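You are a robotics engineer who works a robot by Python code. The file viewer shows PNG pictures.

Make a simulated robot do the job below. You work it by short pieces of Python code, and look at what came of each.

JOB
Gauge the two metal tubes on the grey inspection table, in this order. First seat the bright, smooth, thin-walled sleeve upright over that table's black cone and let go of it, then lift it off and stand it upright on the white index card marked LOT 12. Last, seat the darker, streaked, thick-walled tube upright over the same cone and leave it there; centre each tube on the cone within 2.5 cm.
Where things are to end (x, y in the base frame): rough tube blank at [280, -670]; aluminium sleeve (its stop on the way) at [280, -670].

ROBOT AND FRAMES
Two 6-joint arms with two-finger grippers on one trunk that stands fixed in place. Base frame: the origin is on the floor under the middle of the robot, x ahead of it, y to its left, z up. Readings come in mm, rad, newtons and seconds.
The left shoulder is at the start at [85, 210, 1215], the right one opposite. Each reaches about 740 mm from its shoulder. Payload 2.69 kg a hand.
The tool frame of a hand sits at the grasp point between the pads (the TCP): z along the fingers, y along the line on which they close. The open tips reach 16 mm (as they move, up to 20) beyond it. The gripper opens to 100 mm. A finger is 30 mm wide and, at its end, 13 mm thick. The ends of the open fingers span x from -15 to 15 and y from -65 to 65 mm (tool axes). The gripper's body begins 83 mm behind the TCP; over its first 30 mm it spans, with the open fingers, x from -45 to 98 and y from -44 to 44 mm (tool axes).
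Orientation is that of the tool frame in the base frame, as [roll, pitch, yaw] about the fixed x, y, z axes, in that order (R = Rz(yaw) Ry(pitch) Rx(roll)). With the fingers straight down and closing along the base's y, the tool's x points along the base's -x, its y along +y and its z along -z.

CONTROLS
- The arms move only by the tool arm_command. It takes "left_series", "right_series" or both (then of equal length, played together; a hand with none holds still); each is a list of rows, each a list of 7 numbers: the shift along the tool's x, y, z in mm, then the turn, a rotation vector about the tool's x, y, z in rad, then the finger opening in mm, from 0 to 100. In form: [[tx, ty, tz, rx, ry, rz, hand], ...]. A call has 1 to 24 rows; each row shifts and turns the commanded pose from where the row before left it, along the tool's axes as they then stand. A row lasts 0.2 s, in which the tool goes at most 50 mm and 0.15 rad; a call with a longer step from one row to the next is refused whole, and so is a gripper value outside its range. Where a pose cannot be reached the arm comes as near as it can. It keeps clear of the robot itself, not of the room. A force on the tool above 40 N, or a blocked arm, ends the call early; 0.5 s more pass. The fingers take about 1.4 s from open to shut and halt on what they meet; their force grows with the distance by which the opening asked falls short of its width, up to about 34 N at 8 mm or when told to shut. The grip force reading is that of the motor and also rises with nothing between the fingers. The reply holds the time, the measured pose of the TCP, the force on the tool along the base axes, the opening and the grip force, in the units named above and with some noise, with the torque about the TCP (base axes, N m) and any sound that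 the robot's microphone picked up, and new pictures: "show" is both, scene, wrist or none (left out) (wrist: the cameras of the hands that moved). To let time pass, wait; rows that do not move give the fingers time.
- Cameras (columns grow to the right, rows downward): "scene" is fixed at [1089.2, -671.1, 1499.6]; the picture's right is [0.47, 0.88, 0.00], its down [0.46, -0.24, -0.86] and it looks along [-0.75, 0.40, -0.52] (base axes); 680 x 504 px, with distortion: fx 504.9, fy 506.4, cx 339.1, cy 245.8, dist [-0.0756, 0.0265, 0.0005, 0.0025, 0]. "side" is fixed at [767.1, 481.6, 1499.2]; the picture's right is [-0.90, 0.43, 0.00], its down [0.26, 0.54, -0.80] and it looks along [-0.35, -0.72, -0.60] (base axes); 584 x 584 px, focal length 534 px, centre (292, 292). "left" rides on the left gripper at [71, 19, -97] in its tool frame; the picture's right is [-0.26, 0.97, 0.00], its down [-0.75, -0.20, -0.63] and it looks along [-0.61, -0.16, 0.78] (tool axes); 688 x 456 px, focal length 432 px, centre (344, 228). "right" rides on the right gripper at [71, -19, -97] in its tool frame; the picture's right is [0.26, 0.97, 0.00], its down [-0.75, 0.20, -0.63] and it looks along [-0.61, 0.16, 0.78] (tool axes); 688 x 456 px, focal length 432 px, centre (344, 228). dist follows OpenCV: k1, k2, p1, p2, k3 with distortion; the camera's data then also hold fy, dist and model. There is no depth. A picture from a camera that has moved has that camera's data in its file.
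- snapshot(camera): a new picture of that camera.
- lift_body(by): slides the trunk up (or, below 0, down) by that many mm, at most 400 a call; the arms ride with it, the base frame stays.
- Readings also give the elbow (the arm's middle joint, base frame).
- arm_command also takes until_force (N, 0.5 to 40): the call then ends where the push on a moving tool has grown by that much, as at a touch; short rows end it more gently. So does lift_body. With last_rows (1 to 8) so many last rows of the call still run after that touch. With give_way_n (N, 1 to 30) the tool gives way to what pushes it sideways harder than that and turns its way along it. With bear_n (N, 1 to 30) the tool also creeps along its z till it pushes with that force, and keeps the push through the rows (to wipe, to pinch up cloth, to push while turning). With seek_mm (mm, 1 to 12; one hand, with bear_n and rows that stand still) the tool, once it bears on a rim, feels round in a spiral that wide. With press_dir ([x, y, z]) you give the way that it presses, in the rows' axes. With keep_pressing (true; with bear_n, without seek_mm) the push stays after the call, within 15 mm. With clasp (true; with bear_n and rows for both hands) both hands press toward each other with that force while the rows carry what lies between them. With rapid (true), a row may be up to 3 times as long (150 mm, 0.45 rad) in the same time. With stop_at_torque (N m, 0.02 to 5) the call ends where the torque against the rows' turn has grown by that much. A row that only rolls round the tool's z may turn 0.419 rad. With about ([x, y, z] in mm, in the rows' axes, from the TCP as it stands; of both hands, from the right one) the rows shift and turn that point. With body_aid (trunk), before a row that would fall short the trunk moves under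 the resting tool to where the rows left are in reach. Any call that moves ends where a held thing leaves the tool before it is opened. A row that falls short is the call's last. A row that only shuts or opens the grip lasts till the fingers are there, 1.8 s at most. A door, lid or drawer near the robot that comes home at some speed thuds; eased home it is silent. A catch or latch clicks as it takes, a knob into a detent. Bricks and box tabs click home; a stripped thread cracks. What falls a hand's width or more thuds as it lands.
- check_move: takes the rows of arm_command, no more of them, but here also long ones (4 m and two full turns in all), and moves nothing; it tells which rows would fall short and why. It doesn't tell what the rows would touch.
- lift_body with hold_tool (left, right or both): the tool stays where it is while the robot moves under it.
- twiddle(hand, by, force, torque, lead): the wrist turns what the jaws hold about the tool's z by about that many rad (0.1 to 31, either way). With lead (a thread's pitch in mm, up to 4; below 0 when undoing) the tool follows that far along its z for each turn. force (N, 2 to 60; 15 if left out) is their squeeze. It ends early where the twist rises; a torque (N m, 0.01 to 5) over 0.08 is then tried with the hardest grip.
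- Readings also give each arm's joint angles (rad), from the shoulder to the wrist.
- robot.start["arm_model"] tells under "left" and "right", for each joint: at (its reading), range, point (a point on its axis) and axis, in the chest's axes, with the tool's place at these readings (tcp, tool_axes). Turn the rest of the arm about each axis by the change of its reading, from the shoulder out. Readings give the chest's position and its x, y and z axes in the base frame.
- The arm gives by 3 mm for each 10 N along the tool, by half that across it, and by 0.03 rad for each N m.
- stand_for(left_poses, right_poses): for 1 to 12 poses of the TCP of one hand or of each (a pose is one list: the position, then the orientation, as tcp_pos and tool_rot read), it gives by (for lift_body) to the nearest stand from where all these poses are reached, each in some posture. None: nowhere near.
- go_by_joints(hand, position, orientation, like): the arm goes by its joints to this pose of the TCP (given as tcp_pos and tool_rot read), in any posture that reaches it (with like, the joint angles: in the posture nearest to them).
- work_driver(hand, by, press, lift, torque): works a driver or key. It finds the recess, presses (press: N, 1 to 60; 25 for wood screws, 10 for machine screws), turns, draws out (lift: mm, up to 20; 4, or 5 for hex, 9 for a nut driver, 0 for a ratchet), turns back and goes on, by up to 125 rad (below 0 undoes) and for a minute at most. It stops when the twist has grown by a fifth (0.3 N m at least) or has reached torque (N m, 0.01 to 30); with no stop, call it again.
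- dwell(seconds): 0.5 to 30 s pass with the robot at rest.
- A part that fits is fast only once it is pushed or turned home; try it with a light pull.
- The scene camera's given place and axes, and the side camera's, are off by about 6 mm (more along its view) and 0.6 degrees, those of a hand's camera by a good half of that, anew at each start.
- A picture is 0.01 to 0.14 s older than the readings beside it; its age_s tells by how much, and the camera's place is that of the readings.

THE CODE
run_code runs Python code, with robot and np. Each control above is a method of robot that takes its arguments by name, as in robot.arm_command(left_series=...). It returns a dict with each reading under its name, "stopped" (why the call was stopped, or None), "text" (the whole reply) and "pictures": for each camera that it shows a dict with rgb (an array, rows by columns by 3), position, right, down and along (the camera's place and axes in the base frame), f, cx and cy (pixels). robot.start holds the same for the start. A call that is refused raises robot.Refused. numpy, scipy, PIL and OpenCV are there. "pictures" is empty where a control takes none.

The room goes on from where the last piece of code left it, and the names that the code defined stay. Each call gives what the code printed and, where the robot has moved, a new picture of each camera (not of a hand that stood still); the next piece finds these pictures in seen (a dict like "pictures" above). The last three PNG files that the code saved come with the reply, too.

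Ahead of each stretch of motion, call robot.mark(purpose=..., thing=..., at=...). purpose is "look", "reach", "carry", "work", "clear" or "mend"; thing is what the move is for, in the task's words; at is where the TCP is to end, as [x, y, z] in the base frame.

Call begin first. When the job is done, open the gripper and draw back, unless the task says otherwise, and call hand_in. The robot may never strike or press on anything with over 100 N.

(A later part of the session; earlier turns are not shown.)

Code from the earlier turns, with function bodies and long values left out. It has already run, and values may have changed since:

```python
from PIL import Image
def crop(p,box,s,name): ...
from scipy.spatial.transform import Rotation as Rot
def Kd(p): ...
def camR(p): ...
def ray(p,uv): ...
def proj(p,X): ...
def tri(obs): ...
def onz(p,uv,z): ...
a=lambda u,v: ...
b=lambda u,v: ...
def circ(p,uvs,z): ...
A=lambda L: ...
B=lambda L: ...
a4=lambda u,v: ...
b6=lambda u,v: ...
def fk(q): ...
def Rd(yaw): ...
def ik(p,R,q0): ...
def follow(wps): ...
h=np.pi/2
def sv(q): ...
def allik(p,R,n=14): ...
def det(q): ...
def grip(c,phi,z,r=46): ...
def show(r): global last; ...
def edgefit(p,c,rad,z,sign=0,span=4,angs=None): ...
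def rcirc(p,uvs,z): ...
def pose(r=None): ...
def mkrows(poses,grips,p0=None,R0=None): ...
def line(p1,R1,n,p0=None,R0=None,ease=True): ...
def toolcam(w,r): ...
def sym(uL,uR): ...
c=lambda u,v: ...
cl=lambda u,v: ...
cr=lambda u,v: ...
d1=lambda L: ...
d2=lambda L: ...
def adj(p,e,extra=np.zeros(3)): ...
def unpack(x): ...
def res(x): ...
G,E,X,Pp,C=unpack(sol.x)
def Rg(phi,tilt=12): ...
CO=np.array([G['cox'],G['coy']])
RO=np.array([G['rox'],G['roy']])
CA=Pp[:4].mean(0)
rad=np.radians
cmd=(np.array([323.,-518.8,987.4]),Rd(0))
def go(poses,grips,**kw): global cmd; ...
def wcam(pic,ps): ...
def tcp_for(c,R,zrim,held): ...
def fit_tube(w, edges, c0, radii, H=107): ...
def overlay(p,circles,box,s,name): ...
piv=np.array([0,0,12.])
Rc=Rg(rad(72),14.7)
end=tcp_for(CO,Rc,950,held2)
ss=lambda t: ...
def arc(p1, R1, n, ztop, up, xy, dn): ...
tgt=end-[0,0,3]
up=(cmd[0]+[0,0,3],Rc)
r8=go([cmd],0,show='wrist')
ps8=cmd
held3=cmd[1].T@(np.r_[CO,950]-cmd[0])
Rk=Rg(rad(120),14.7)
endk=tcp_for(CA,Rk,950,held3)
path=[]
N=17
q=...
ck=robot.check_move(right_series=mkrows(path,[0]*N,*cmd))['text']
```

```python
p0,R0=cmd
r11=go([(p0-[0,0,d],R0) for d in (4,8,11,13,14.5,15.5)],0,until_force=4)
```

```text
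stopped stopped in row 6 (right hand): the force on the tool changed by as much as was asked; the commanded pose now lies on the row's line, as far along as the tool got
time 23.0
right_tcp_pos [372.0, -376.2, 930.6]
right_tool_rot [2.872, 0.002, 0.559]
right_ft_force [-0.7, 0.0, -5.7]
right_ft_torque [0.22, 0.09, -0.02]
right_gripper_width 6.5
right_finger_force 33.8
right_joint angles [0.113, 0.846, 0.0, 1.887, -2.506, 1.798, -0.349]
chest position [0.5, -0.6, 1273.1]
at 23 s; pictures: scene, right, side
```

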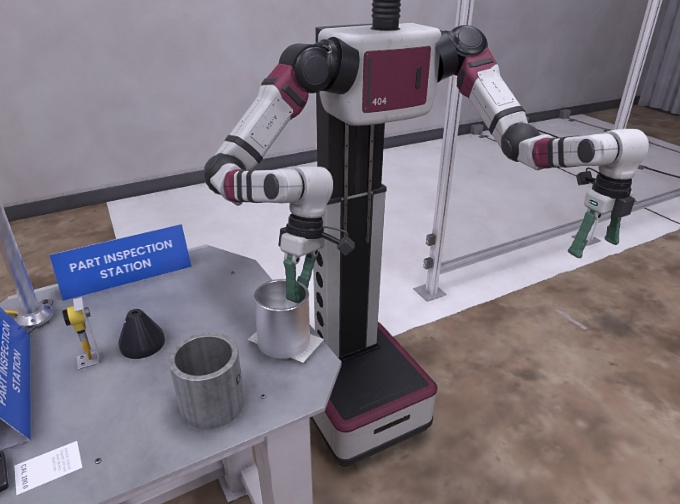

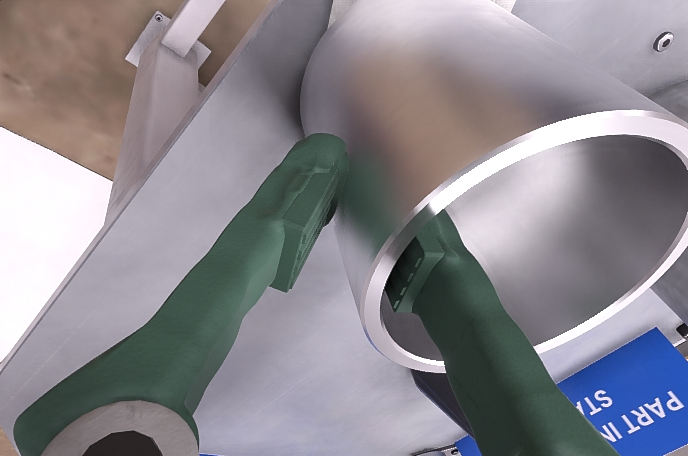

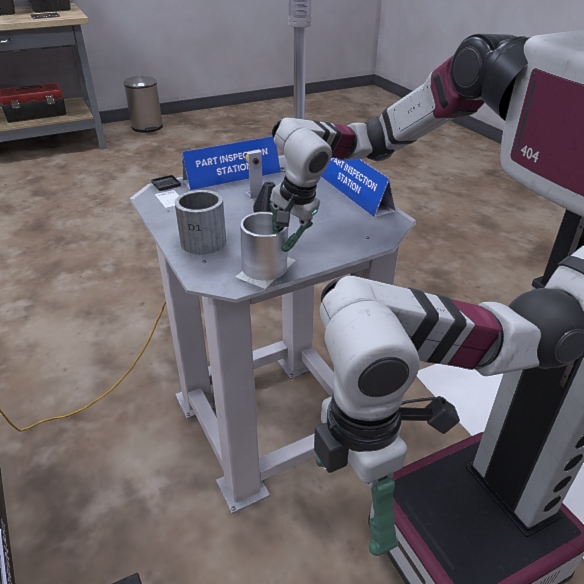

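```python
cmd=(np.r_[p0[:2],cmd[0][2]],R0)
r12=go([(cmd[0]-[0,0,2.5],R0)],0)
```

```text
stopped None
time 23.7
right_tcp_pos [372.0, -376.1, 930.1]
right_tool_rot [2.867, 0.0, 0.56]
right_ft_force [-1.0, 0.4, -0.3]
right_ft_torque [0.09, 0.05, 0.0]
right_gripper_width 6.5
right_finger_force 33.9
right_joint angles [0.112, 0.845, 0.0, 1.888, -2.513, 1.796, -0.351]
chest position [0.6, -0.1, 1272.2]
at 24 s; pictures: scene, side
```

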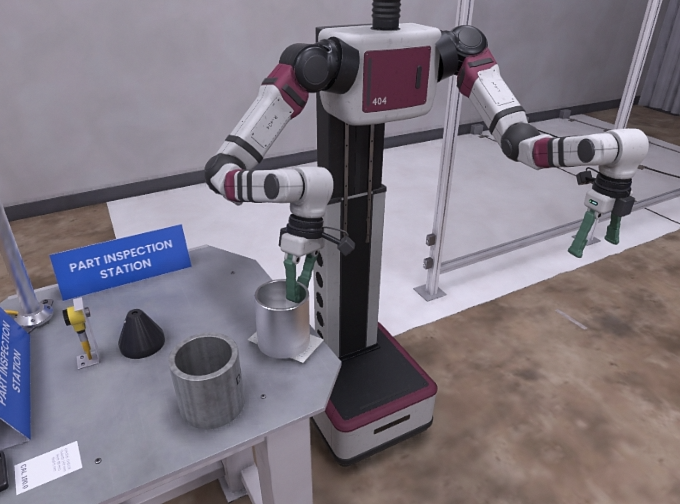

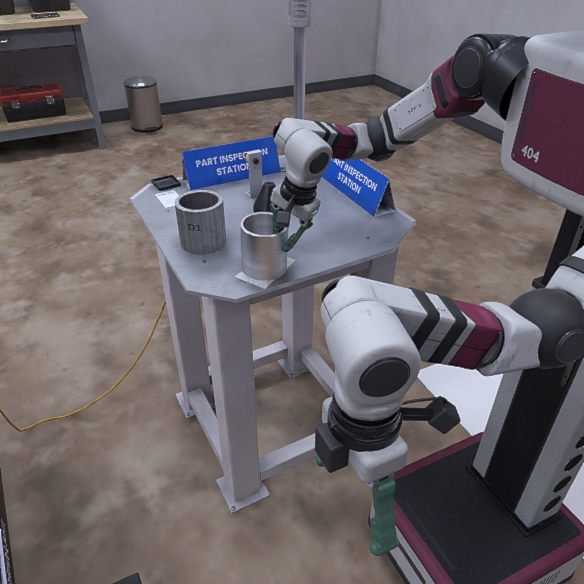

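```python
robot.mark(purpose='clear',thing='bright thin-walled sleeve',at=[*cmd[0][:2].tolist(),992])
r13=go([cmd],34)
heldR=piv+Rot.from_rotvec([rad(-1.0),0,0]).apply(held3-piv)+Rg(h,13.7).T@np.array([0,-2.,0])
Rr=Rg(rad(110),13.7);tR=tcp_for(RO,Rr,950,heldR);print(tR)
path=arc(tR+[0,0,56],Rr,14,995,(0,5),(4,14),(11,14))
ck=robot.check_move(right_series=mkrows(path,[34]*14,*cmd))['text'];print(ck)
if 'every row' in ck and r13['stopped'] is None:
    robot.mark(purpose='reach',thing='dark thick-walled tube',at=tR.tolist())
    r14=go(path,34)
```

```text
stopped None
time 25.0
right_tcp_pos [372.0, -376.1, 930.3]
right_tool_rot [2.866, -0.005, 0.56]
right_ft_force [0.3, 0.1, -0.2]
right_ft_torque [-0.04, 0.01, 0.03]
right_gripper_width 33.9
right_finger_force 0.0
right_joint angles [0.108, 0.846, 0.0, 1.892, -2.513, 1.792, -0.347]
chest position [0.6, -0.1, 1272.2]
[ 466.37493181 -539.78926783  926.92081823]
every row is in reach
stopped None
time 28.3
right_tcp_pos [466.9, -538.8, 982.6]
right_tool_rot [2.902, 0.004, 0.346]
right_ft_force [0.9, -0.5, 1.1]
right_ft_torque [-0.02, 0.0, -0.02]
right_gripper_width 33.9
right_finger_force 0.2
right_joint angles [0.552, 1.021, 0.0, 0.962, -2.447, 1.588, -0.721]
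chest position [0.7, -0.2, 1272.2]
at 28 s; pictures: scene, right, side
```

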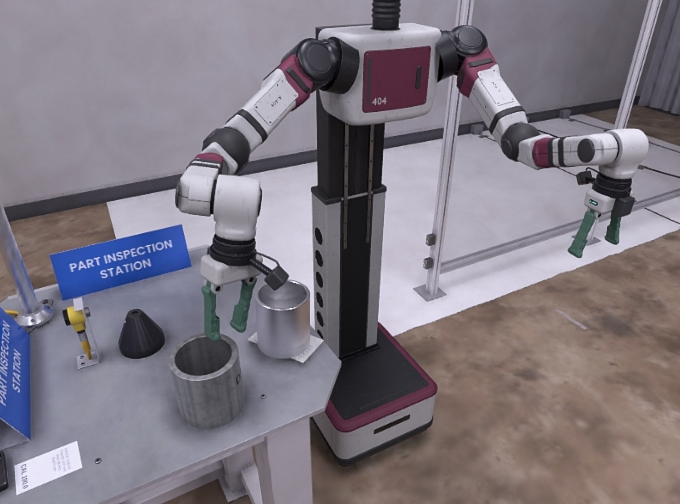

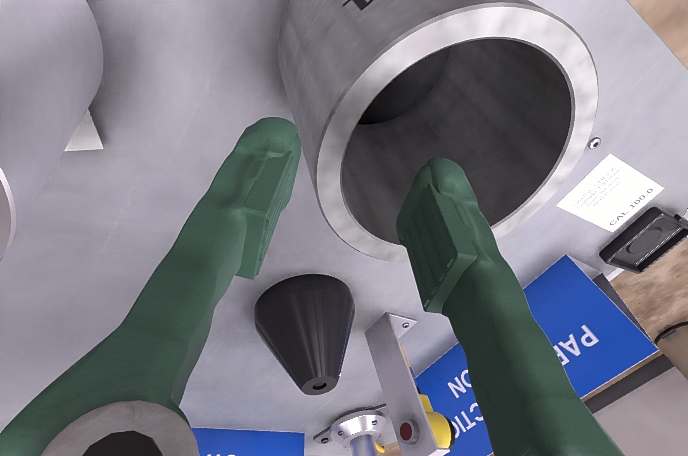

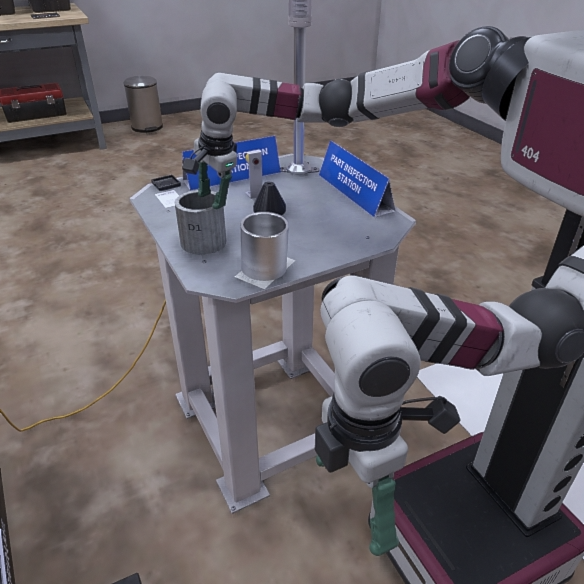

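```python
P14=dict(seen);w=wcam(P14['right'],cmd)
e=edgefit(w,RO,43.3,950,sign=1,span=5)
for z in (947,950,953):print(z,rcirc(w,e,z))
print('cone top',onz(w,(319,386),G['coz']))
n=[0,0,1]
cir=[([*RO,950],n,53.4),([*RO,950],n,43.3),([*RO,G['tz']],n,43.3),([*RO,G['tz']],n,53.4),([*CO,G['tz']],n,42),([*CO,G['coz']],n,13.5)]
overlay(w,cir,(230,0,630,410),3,'c1.png')
cir=[([*CA,952],n,49.4),([*CA,844],n,49.4)]
overlay(adj(P14['side'],E[1]),cir,(220,200,315,295),9,'c2.png')
```

```text
947 (array([ 485.7, -587.7,   45. ]), np.float64(0.29), 78)
950 (array([ 486.5, -585. ,   44. ]), np.float64(0.29), 78)
953 (array([ 487.3, -582.2,   42.9]), np.float64(0.28), 78)
cone top [ 280.86697756 -663.79124173  914.43862861]
at 28 s; pictures: c1.png, c2.png
```

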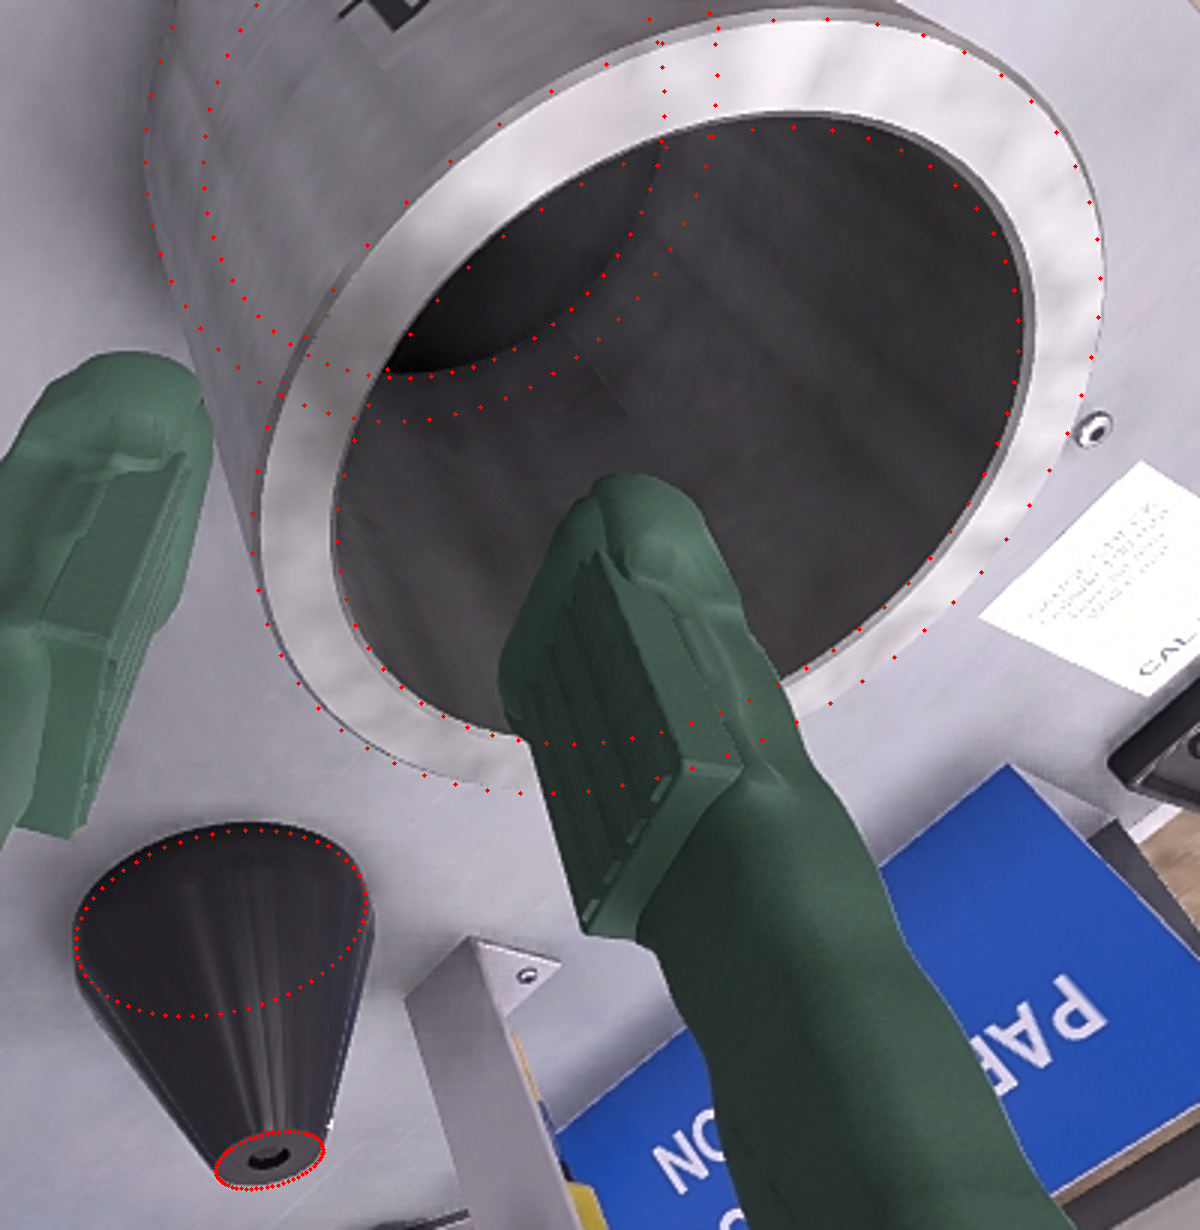

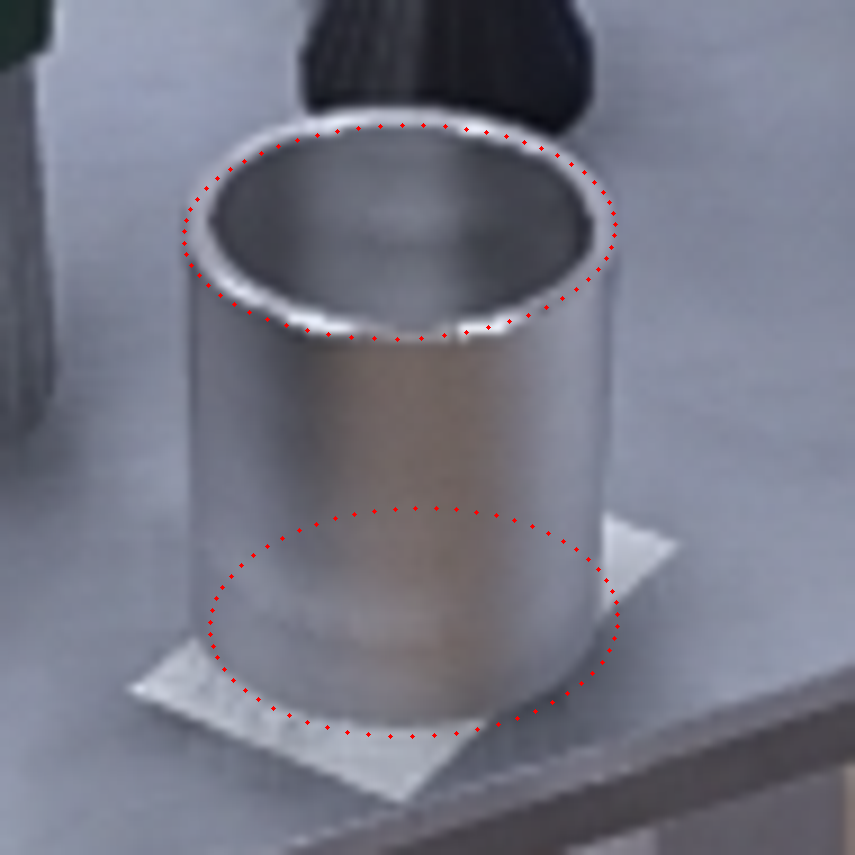

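```python
cir=[([*CA,952],n,49.4),([*CA,844],n,49.4)]
overlay(adj(P14['scene'],E[0]),cir,(235,270,335,370),9,'c1.png')
overlay(w,cir,(0,0,200,280),4,'c2.png')
crop(P14['side'],(220,200,315,295),9,'c3.png')
```

```text
at 28 s; pictures: c1.png, c2.png, c3.png
```

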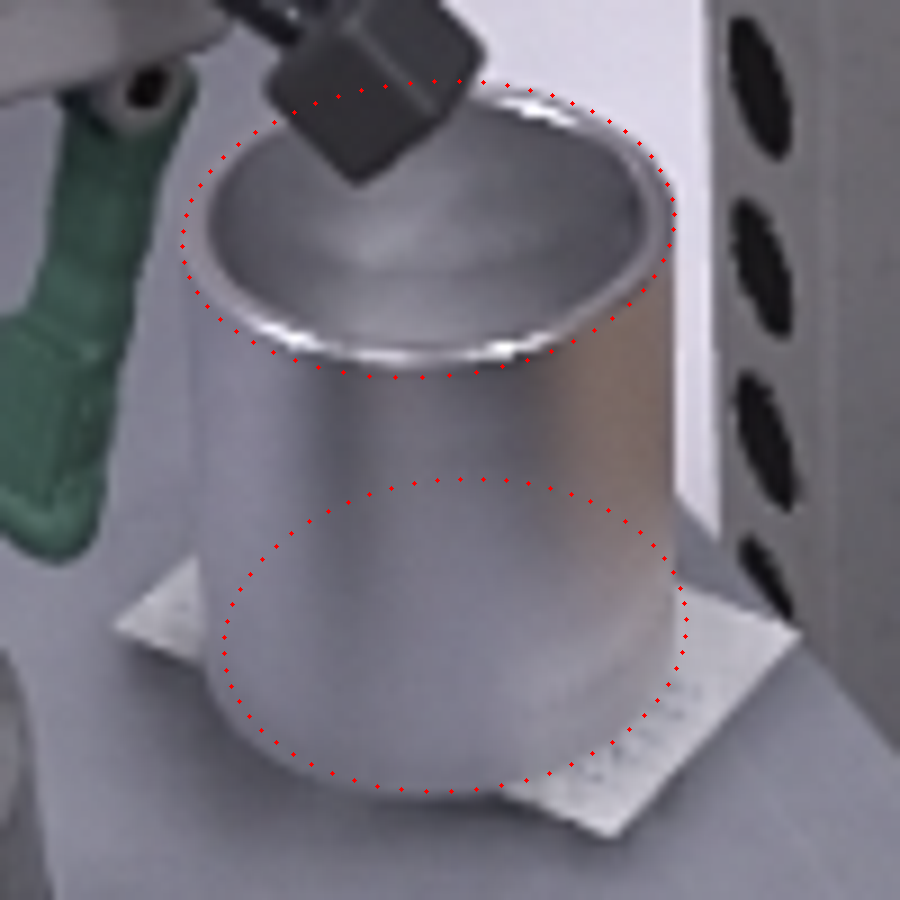

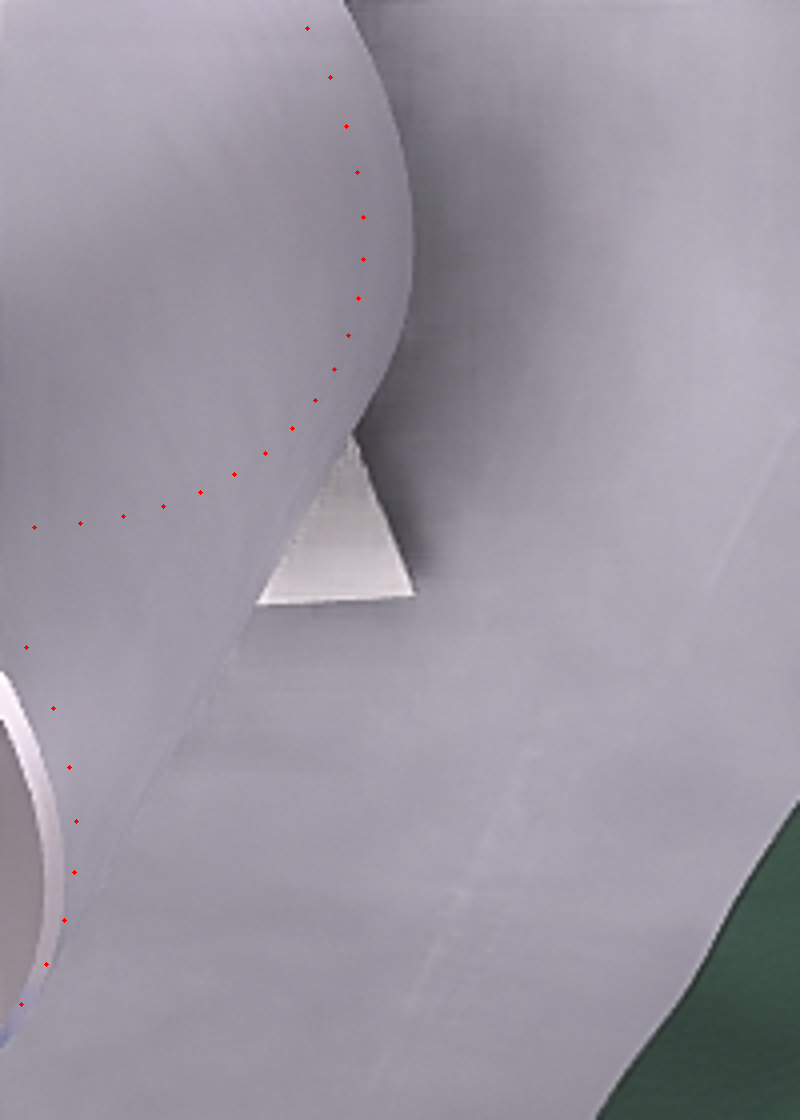

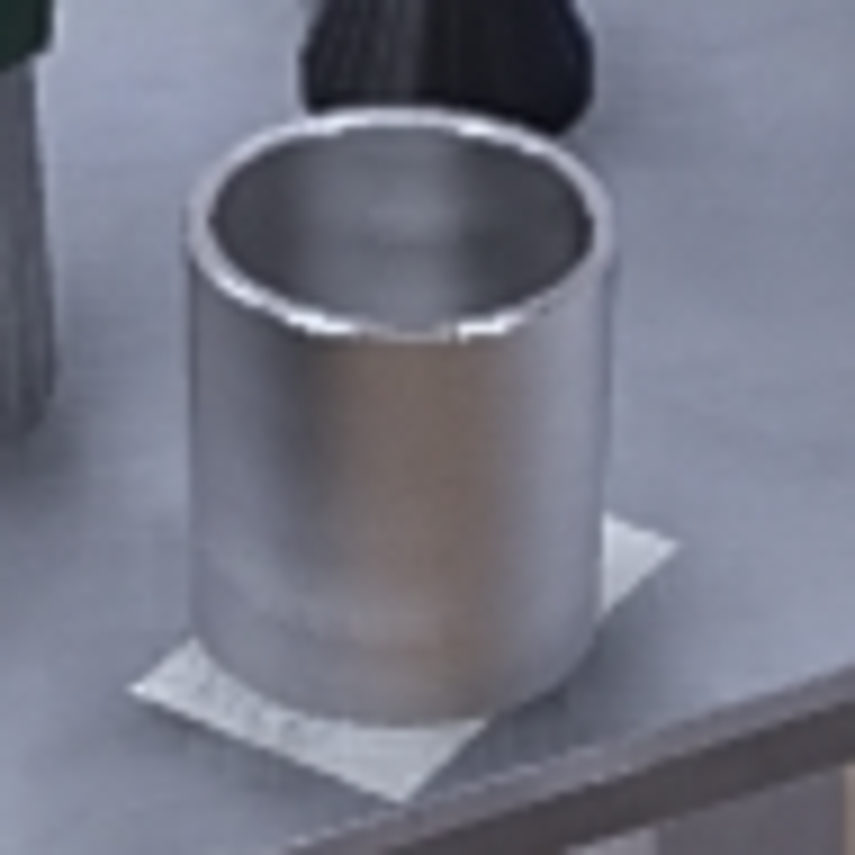

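```python
RO=np.array([486.5,-584.8]);tR=tcp_for(RO,Rr,950,heldR)
robot.mark(purpose='reach',thing='dark thick-walled tube',at=tR.tolist())
r15=go(line(tR,Rr,6,*cmd),34,show='wrist')
if r15['stopped'] is None and np.linalg.norm(r15['right_ft_force'])<4:
    r16=go([cmd],0,show='wrist')
    for rr in (r15,r16):
        w=wcam(rr['pictures']['right'],cmd);e=edgefit(w,RO,43.6,950,sign=1,span=4)
        x,m=fit_tube(w,[(e,43.9,0)],[*RO,950],None);print(np.round(x,3).tolist(),m,len(e),rcirc(w,e,950))
```

```text
stopped None
time 29.8
right_tcp_pos [468.1, -537.4, 926.1]
right_tool_rot [2.899, 0.003, 0.35]
right_ft_force [0.4, -0.5, -0.4]
right_ft_torque [0.01, -0.01, 0.04]
right_gripper_width 33.9
right_finger_force 0.0
right_joint angles [0.532, 0.932, 0.0, 0.838, -2.508, 1.438, -0.756]
chest position [0.8, -0.2, 1272.2]
stopped None
time 31.2
right_tcp_pos [468.0, -537.5, 926.4]
right_tool_rot [2.904, 0.005, 0.35]
right_ft_force [-0.4, 2.5, -1.3]
right_ft_torque [0.12, 0.03, 0.0]
right_gripper_width 11.5
right_finger_force 33.9
right_joint angles [0.534, 0.932, 0.0, 0.833, -2.505, 1.44, -0.759]
chest position [0.8, 0.0, 1272.2]
[485.577, -586.186, 949.104, -0.003, -0.009] 0.08176038901013527 62 (array([ 485.9, -584.3,   42.9]), np.float64(0.18), 62)
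[485.947, -586.907, 949.012, -0.003, -0.004] 0.08540511067255352 56 (array([ 486.4, -585.1,   43. ]), np.float64(0.11), 56)
at 31 s; pictures: scene, right, side
```

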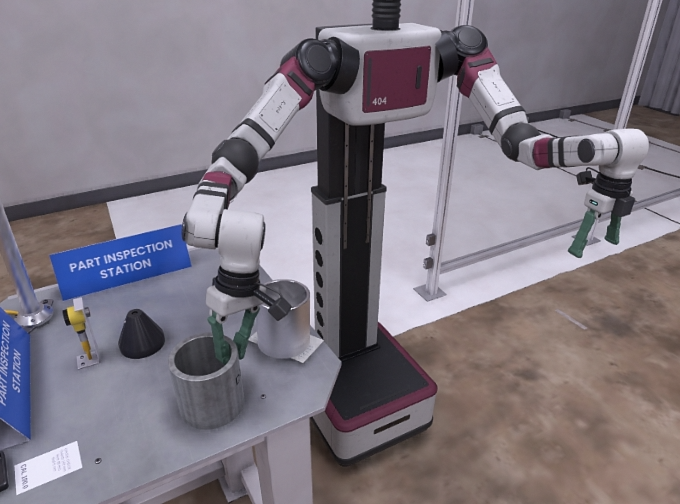

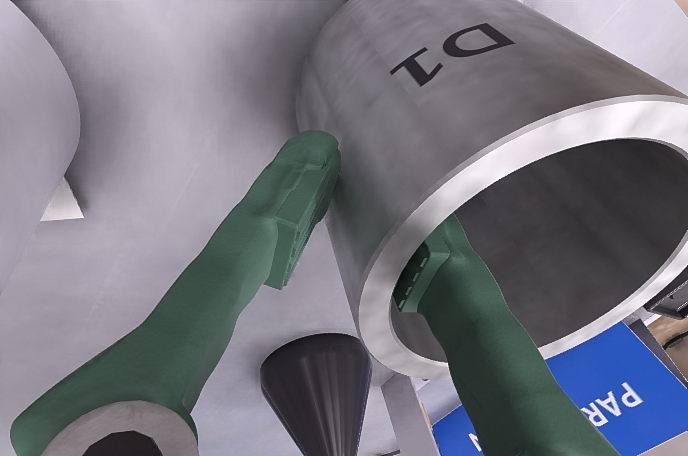

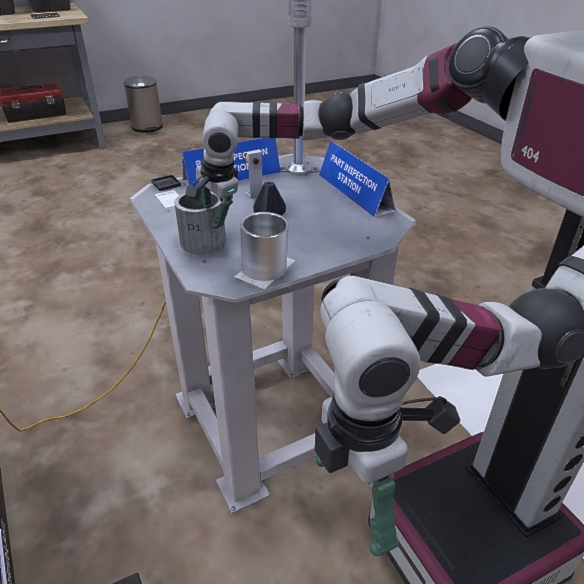

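```python
heldR=cmd[1].T@(np.r_[486.3,-585.3,950]-cmd[0])
robot.mark(purpose='carry',thing='dark thick-walled tube onto the black cone',at=tcp_for(CO,Rg(rad(72),14.4),950,heldR).tolist())
r17=go(line(cmd[0]+[0,0,25],cmd[1],4,*cmd),0,show='wrist')
w=wcam(r17['pictures']['right'],cmd);e=edgefit(w,RO,43.6,974,sign=1,span=4)
x,m=fit_tube(w,[(e,43.9,0)],[*RO,974],None);print(np.round(x,3).tolist(),m,len(e))
```

```text
stopped None
time 32.3
right_tcp_pos [467.9, -538.9, 948.9]
right_tool_rot [2.919, 0.0, 0.348]
right_ft_force [-0.4, 0.2, -8.6]
right_ft_torque [0.47, 0.16, 0.03]
right_gripper_width 11.5
right_finger_force 34.0
right_joint angles [0.539, 0.974, 0.0, 0.885, -2.464, 1.508, -0.747]
chest position [2.9, -1.9, 1271.5]
[486.066, -587.162, 973.539, -0.001, -0.013] 0.08302522559340275 58
at 32 s; pictures: scene, right, side
```

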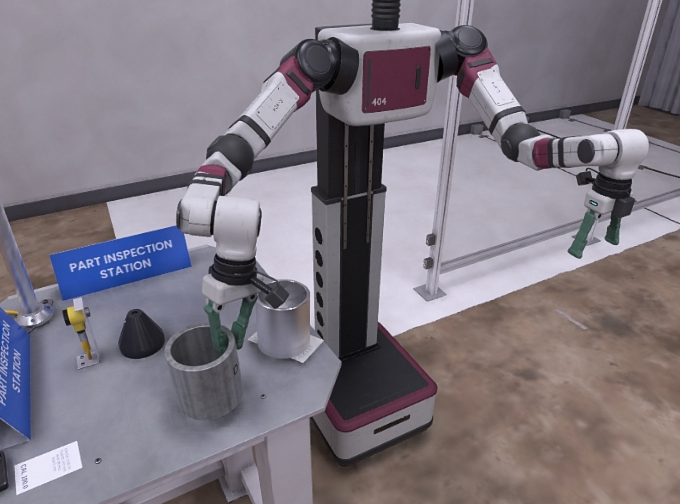

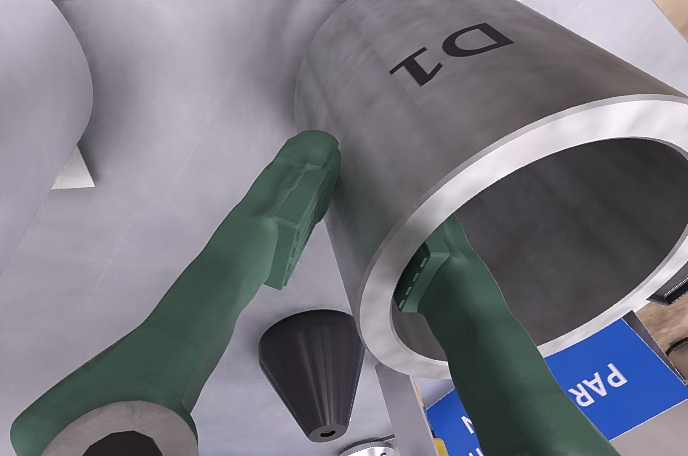

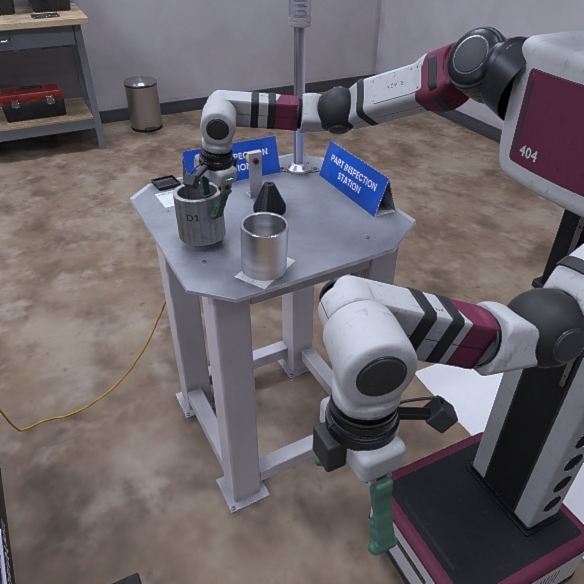

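```python
heldR2=Rot.from_rotvec([rad(.9),0,0]).apply(piv+Rot.from_rotvec([rad(.5),0,0]).apply(heldR-piv))
path=[];N=22
for i in range(1,N+1):
    s=ss(i/15);cc=RO+(CO-RO)*s;R=Rg(rad(110+(72-110)*s),13.7+1.4*ss(i/6))
    z=975+(1041-975)*ss(i/7)+(950+24-1041)*ss((i-14)/8)
    path.append((tcp_for(cc,R,z,heldR+(heldR2-heldR)*ss(i/6)),R))
ck=robot.check_move(right_series=mkrows(path,[0]*N,*cmd))['text'];print(ck)
if 'every row' in ck:
    r18=go(path,0)
    cir=[([*CO,972],n,53.4),([*CO,864.5],n,53.4),([*CO,G['tz']],n,43)]
    overlay(adj(robot.snapshot(camera='scene')['pictures']['scene'],E[0]),cir,(70,250,200,370),7,'c2.png')
    overlay(adj(robot.snapshot(camera='side')['pictures']['side'],E[1]),cir,(225,135,315,225),10,'c3.png')
print(cmd[0])
```

```text
every row is in reach
stopped None
time 37.7
right_tcp_pos [293.5, -617.2, 949.5]
right_tool_rot [2.883, -0.002, -0.312]
right_ft_force [0.4, 0.2, -8.5]
right_ft_torque [0.47, -0.13, -0.01]
right_gripper_width 11.5
right_finger_force 33.9
right_joint angles [-0.059, 1.335, 0.0, 1.147, -2.026, 1.395, -0.077]
chest position [0.4, -2.7, 1272.2]
[ 293.27628668 -617.60355602  950.89557299]
at 38 s; pictures: scene, right, side, c2.png, c3.png
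```

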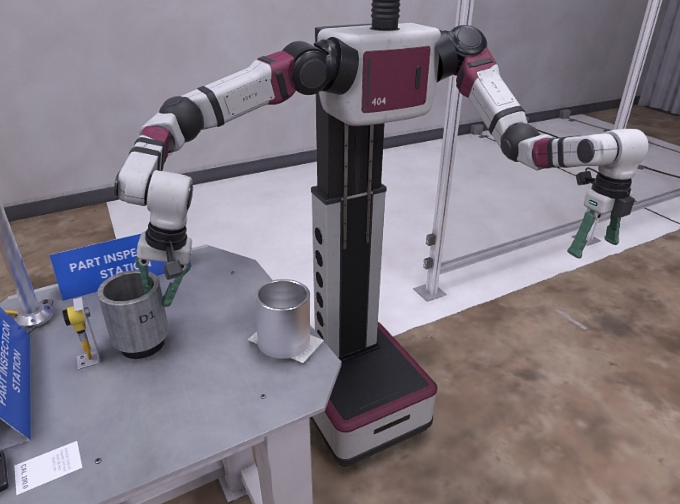

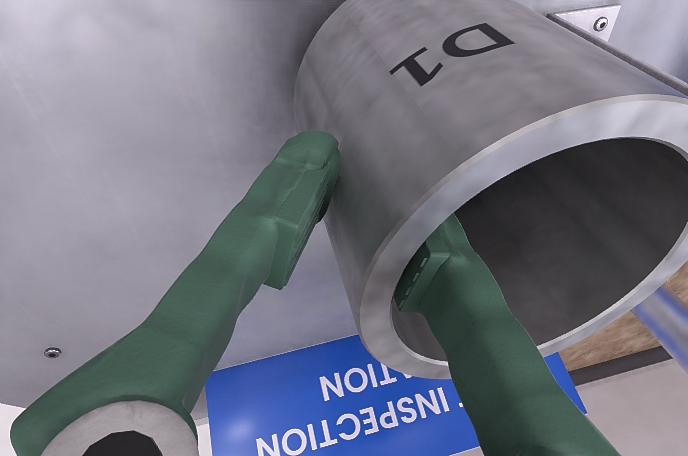

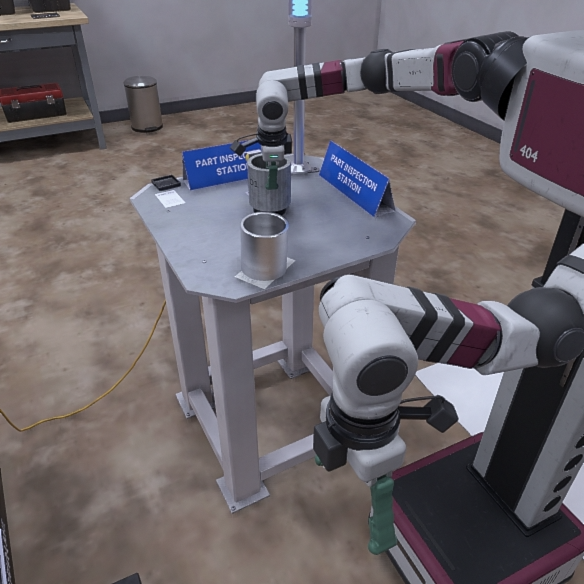

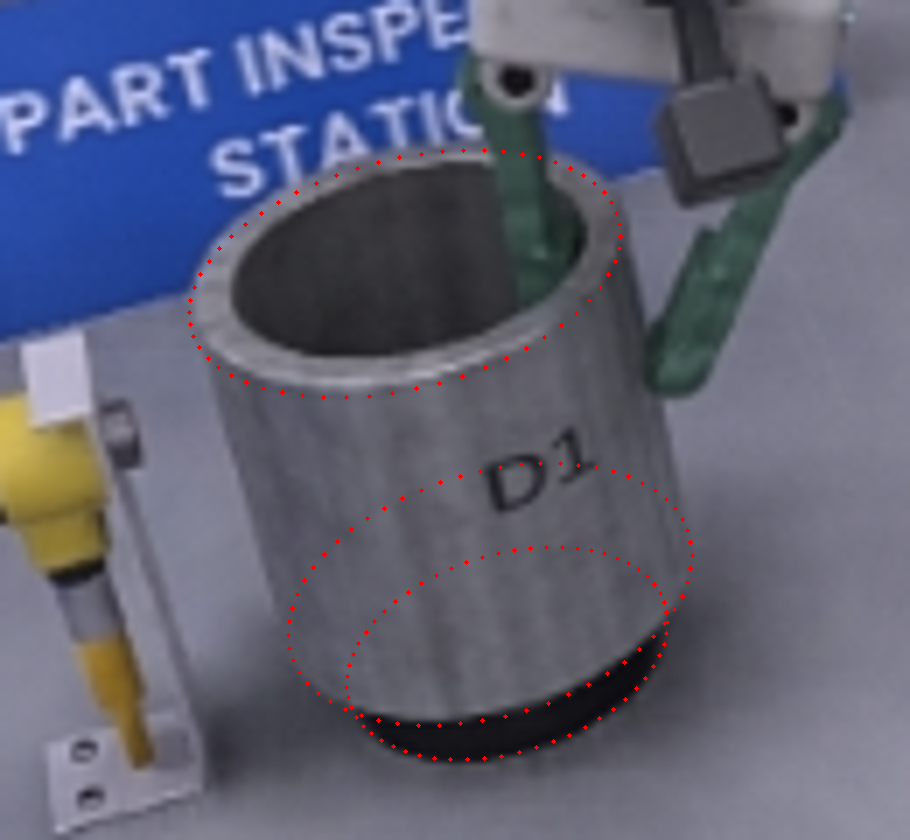

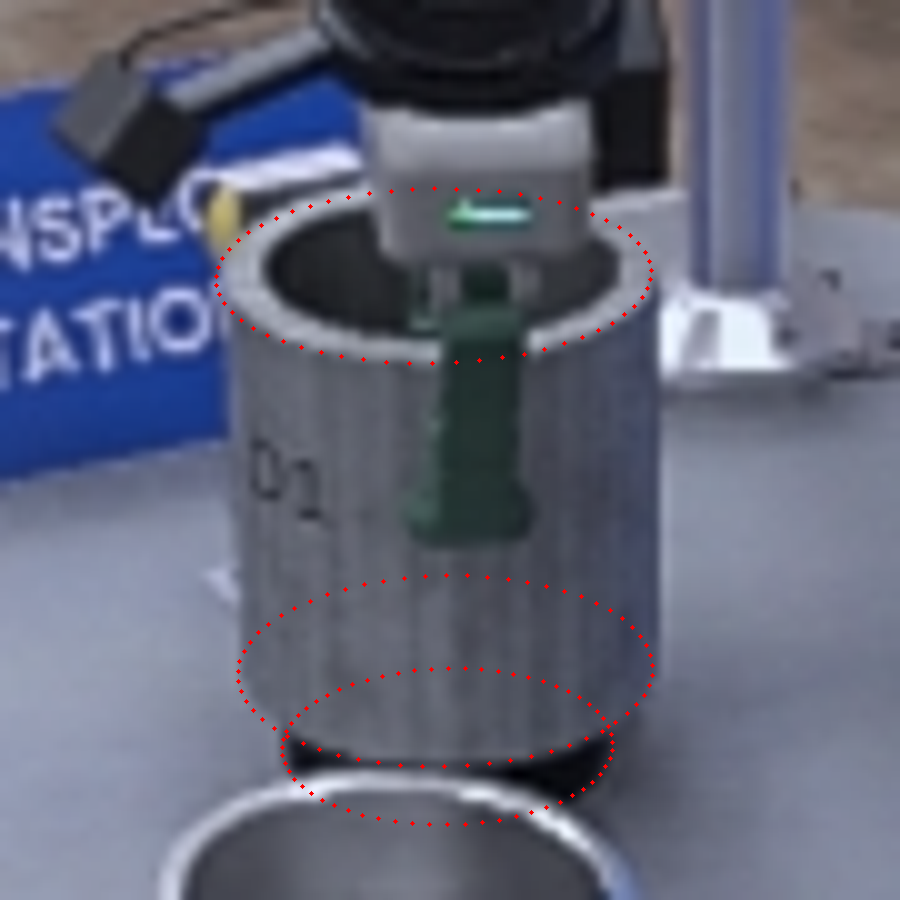

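```python
p0,R0=cmd
r19=go([(p0+[.6,0,-d],R0) for d in (4,9,13,17,20,22.5,24)],0,until_force=15)
```

```text
stopped None
time 39.4
right_tcp_pos [293.8, -616.2, 927.0]
right_tool_rot [2.881, -0.002, -0.313]
right_ft_force [-0.6, -0.4, -7.3]
right_ft_torque [0.43, -0.12, -0.03]
right_gripper_width 11.5
right_finger_force 34.7
right_joint angles [-0.028, 1.267, 0.0, 1.098, -2.096, 1.375, -0.103]
chest position [0.5, -2.7, 1272.2]
at 39 s; pictures: scene, right, side
```

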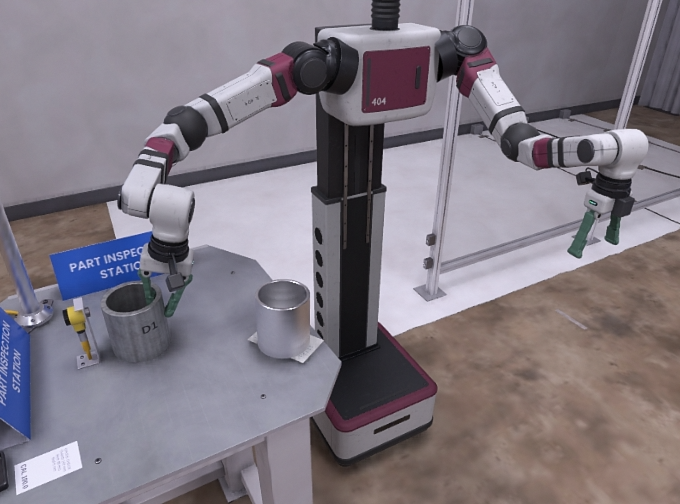

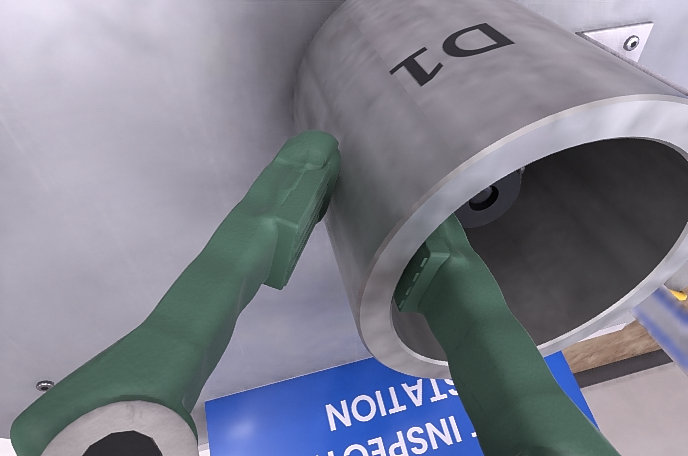

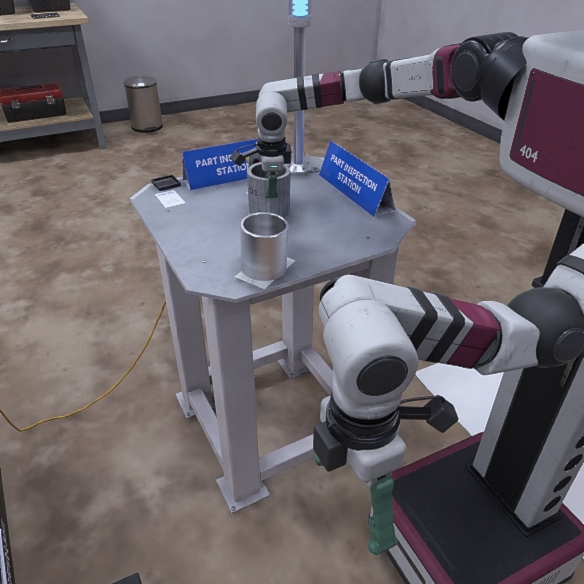

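```python
r20=go([(cmd[0]-[0,0,2.5],Rg(rad(72),14.5))],0)
if r20['stopped'] is None and abs(r20['right_ft_force'][2])<5:
    fin=np.array([335,-515,1050.])
    robot.mark(purpose='clear',thing='dark thick-walled tube',at=fin.tolist())
    r21=go([cmd],24)
    path=arc(fin,Rg(rad(72),8),13,1050,(0,10),(5,13),(12,13));gs=[24]*6+[100]*7
    ck=robot.check_move(right_series=mkrows(path,gs,*cmd))['text'];print(ck)
    if 'every row' in ck and np.linalg.norm(r21['right_ft_force'])<3 and r21['right_gripper_width']>20:
        r22=go(path,gs)
```

```text
stopped None
time 39.9
right_tcp_pos [294.7, -615.5, 927.1]
right_tool_rot [2.883, 0.0, -0.312]
right_ft_force [1.3, -0.4, -1.7]
right_ft_torque [0.34, -0.06, 0.0]
right_gripper_width 11.5
right_finger_force 33.8
right_joint angles [-0.026, 1.264, 0.0, 1.093, -2.096, 1.374, -0.108]
chest position [0.6, -0.8, 1272.1]
stopped None
time 42.4
right_tcp_pos [295.3, -614.8, 925.4]
right_tool_rot [2.887, 0.004, -0.314]
right_ft_force [-0.4, -0.2, 0.1]
right_ft_torque [-0.01, 0.0, -0.01]
right_gripper_width 24.2
right_finger_force 0.1
right_joint angles [-0.023, 1.262, 0.0, 1.087, -2.096, 1.375, -0.112]
chest position [0.3, -0.3, 1272.0]
every row is in reach
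stopped None
time 45.4
right_tcp_pos [335.2, -513.3, 1048.8]
right_tool_rot [3.0, 0.003, -0.312]
right_ft_force [0.0, 0.0, -0.6]
right_ft_torque [0.0, 0.04, 0.01]
right_gripper_width 100.1
right_finger_force 0.0
right_joint angles [0.073, 1.482, 0.0, 1.48, -1.805, 1.665, 0.23]
chest position [0.7, 0.4, 1271.6]
at 45 s; pictures: scene, right, side
```

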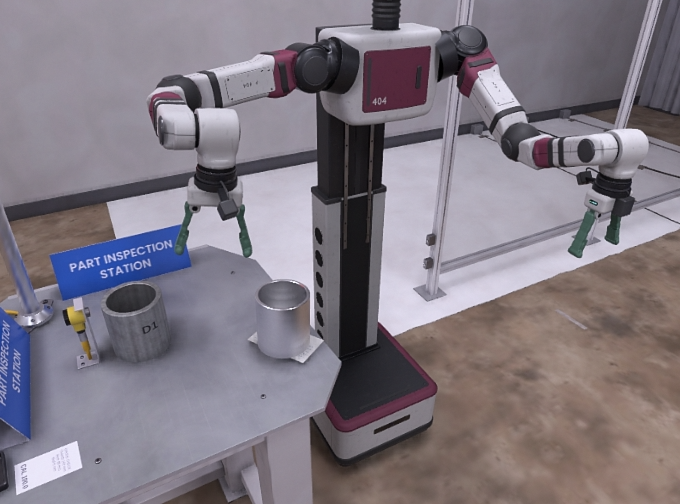

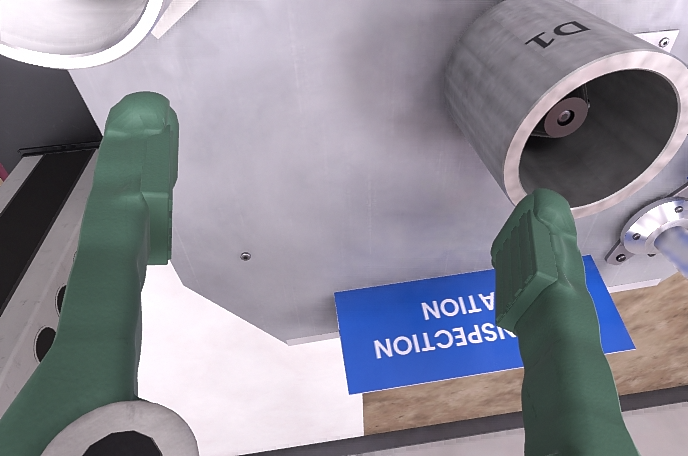

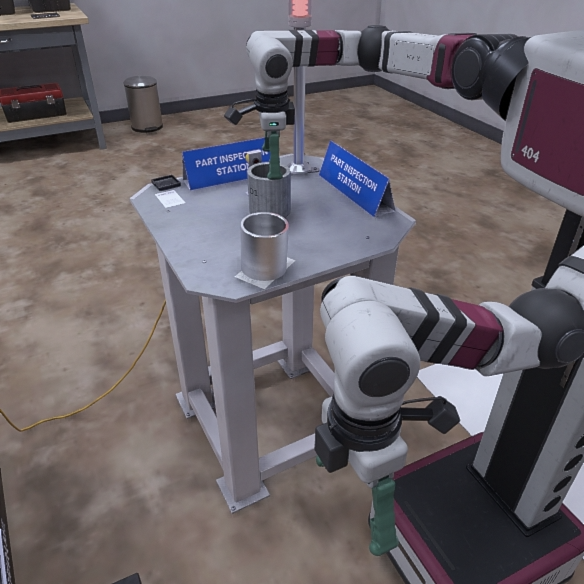

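```python
PF=dict(seen);w=wcam(PF['right'],pose())
e=edgefit(w,CO,43.6,950,sign=1,span=5);print(rcirc(w,e,950),np.round(fit_tube(w,[(e,43.9,0)],[*CO,950],None)[0],3).tolist())
print('cone top',onz(w,(566,117.5),G['coz']))
cir=[([*CO,950],n,53.4),([*CO,G['tz']],n,53.4),([*CA,952],n,49.4)]
overlay(adj(PF['scene'],E[0]),cir,(50,260,340,380),5,'c1.png')
```

```text
(array([ 280.7, -662.5,   43.3]), np.float64(0.17), 68) [280.164, -663.123, 949.462, -0.007, -0.013]
cone top [ 280.22840705 -664.16093471  914.43862861]
at 45 s; pictures: c1.png
```

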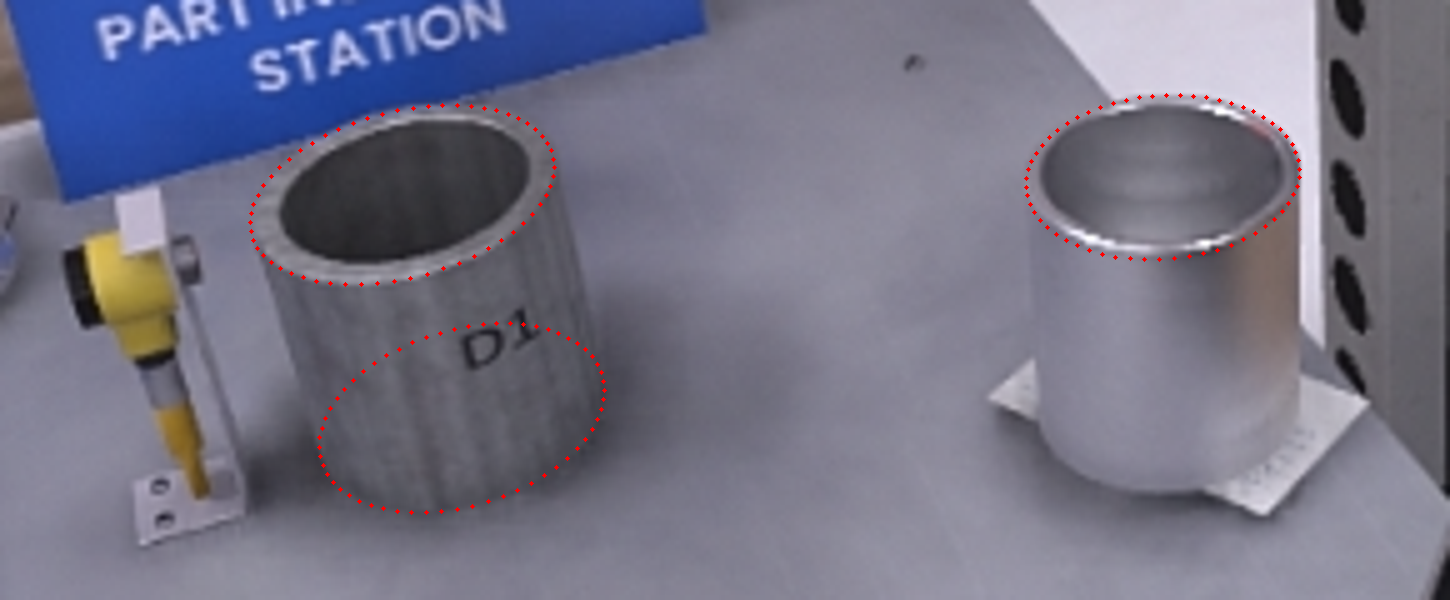

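Request:
hand_in()

```text
Handed in.
```

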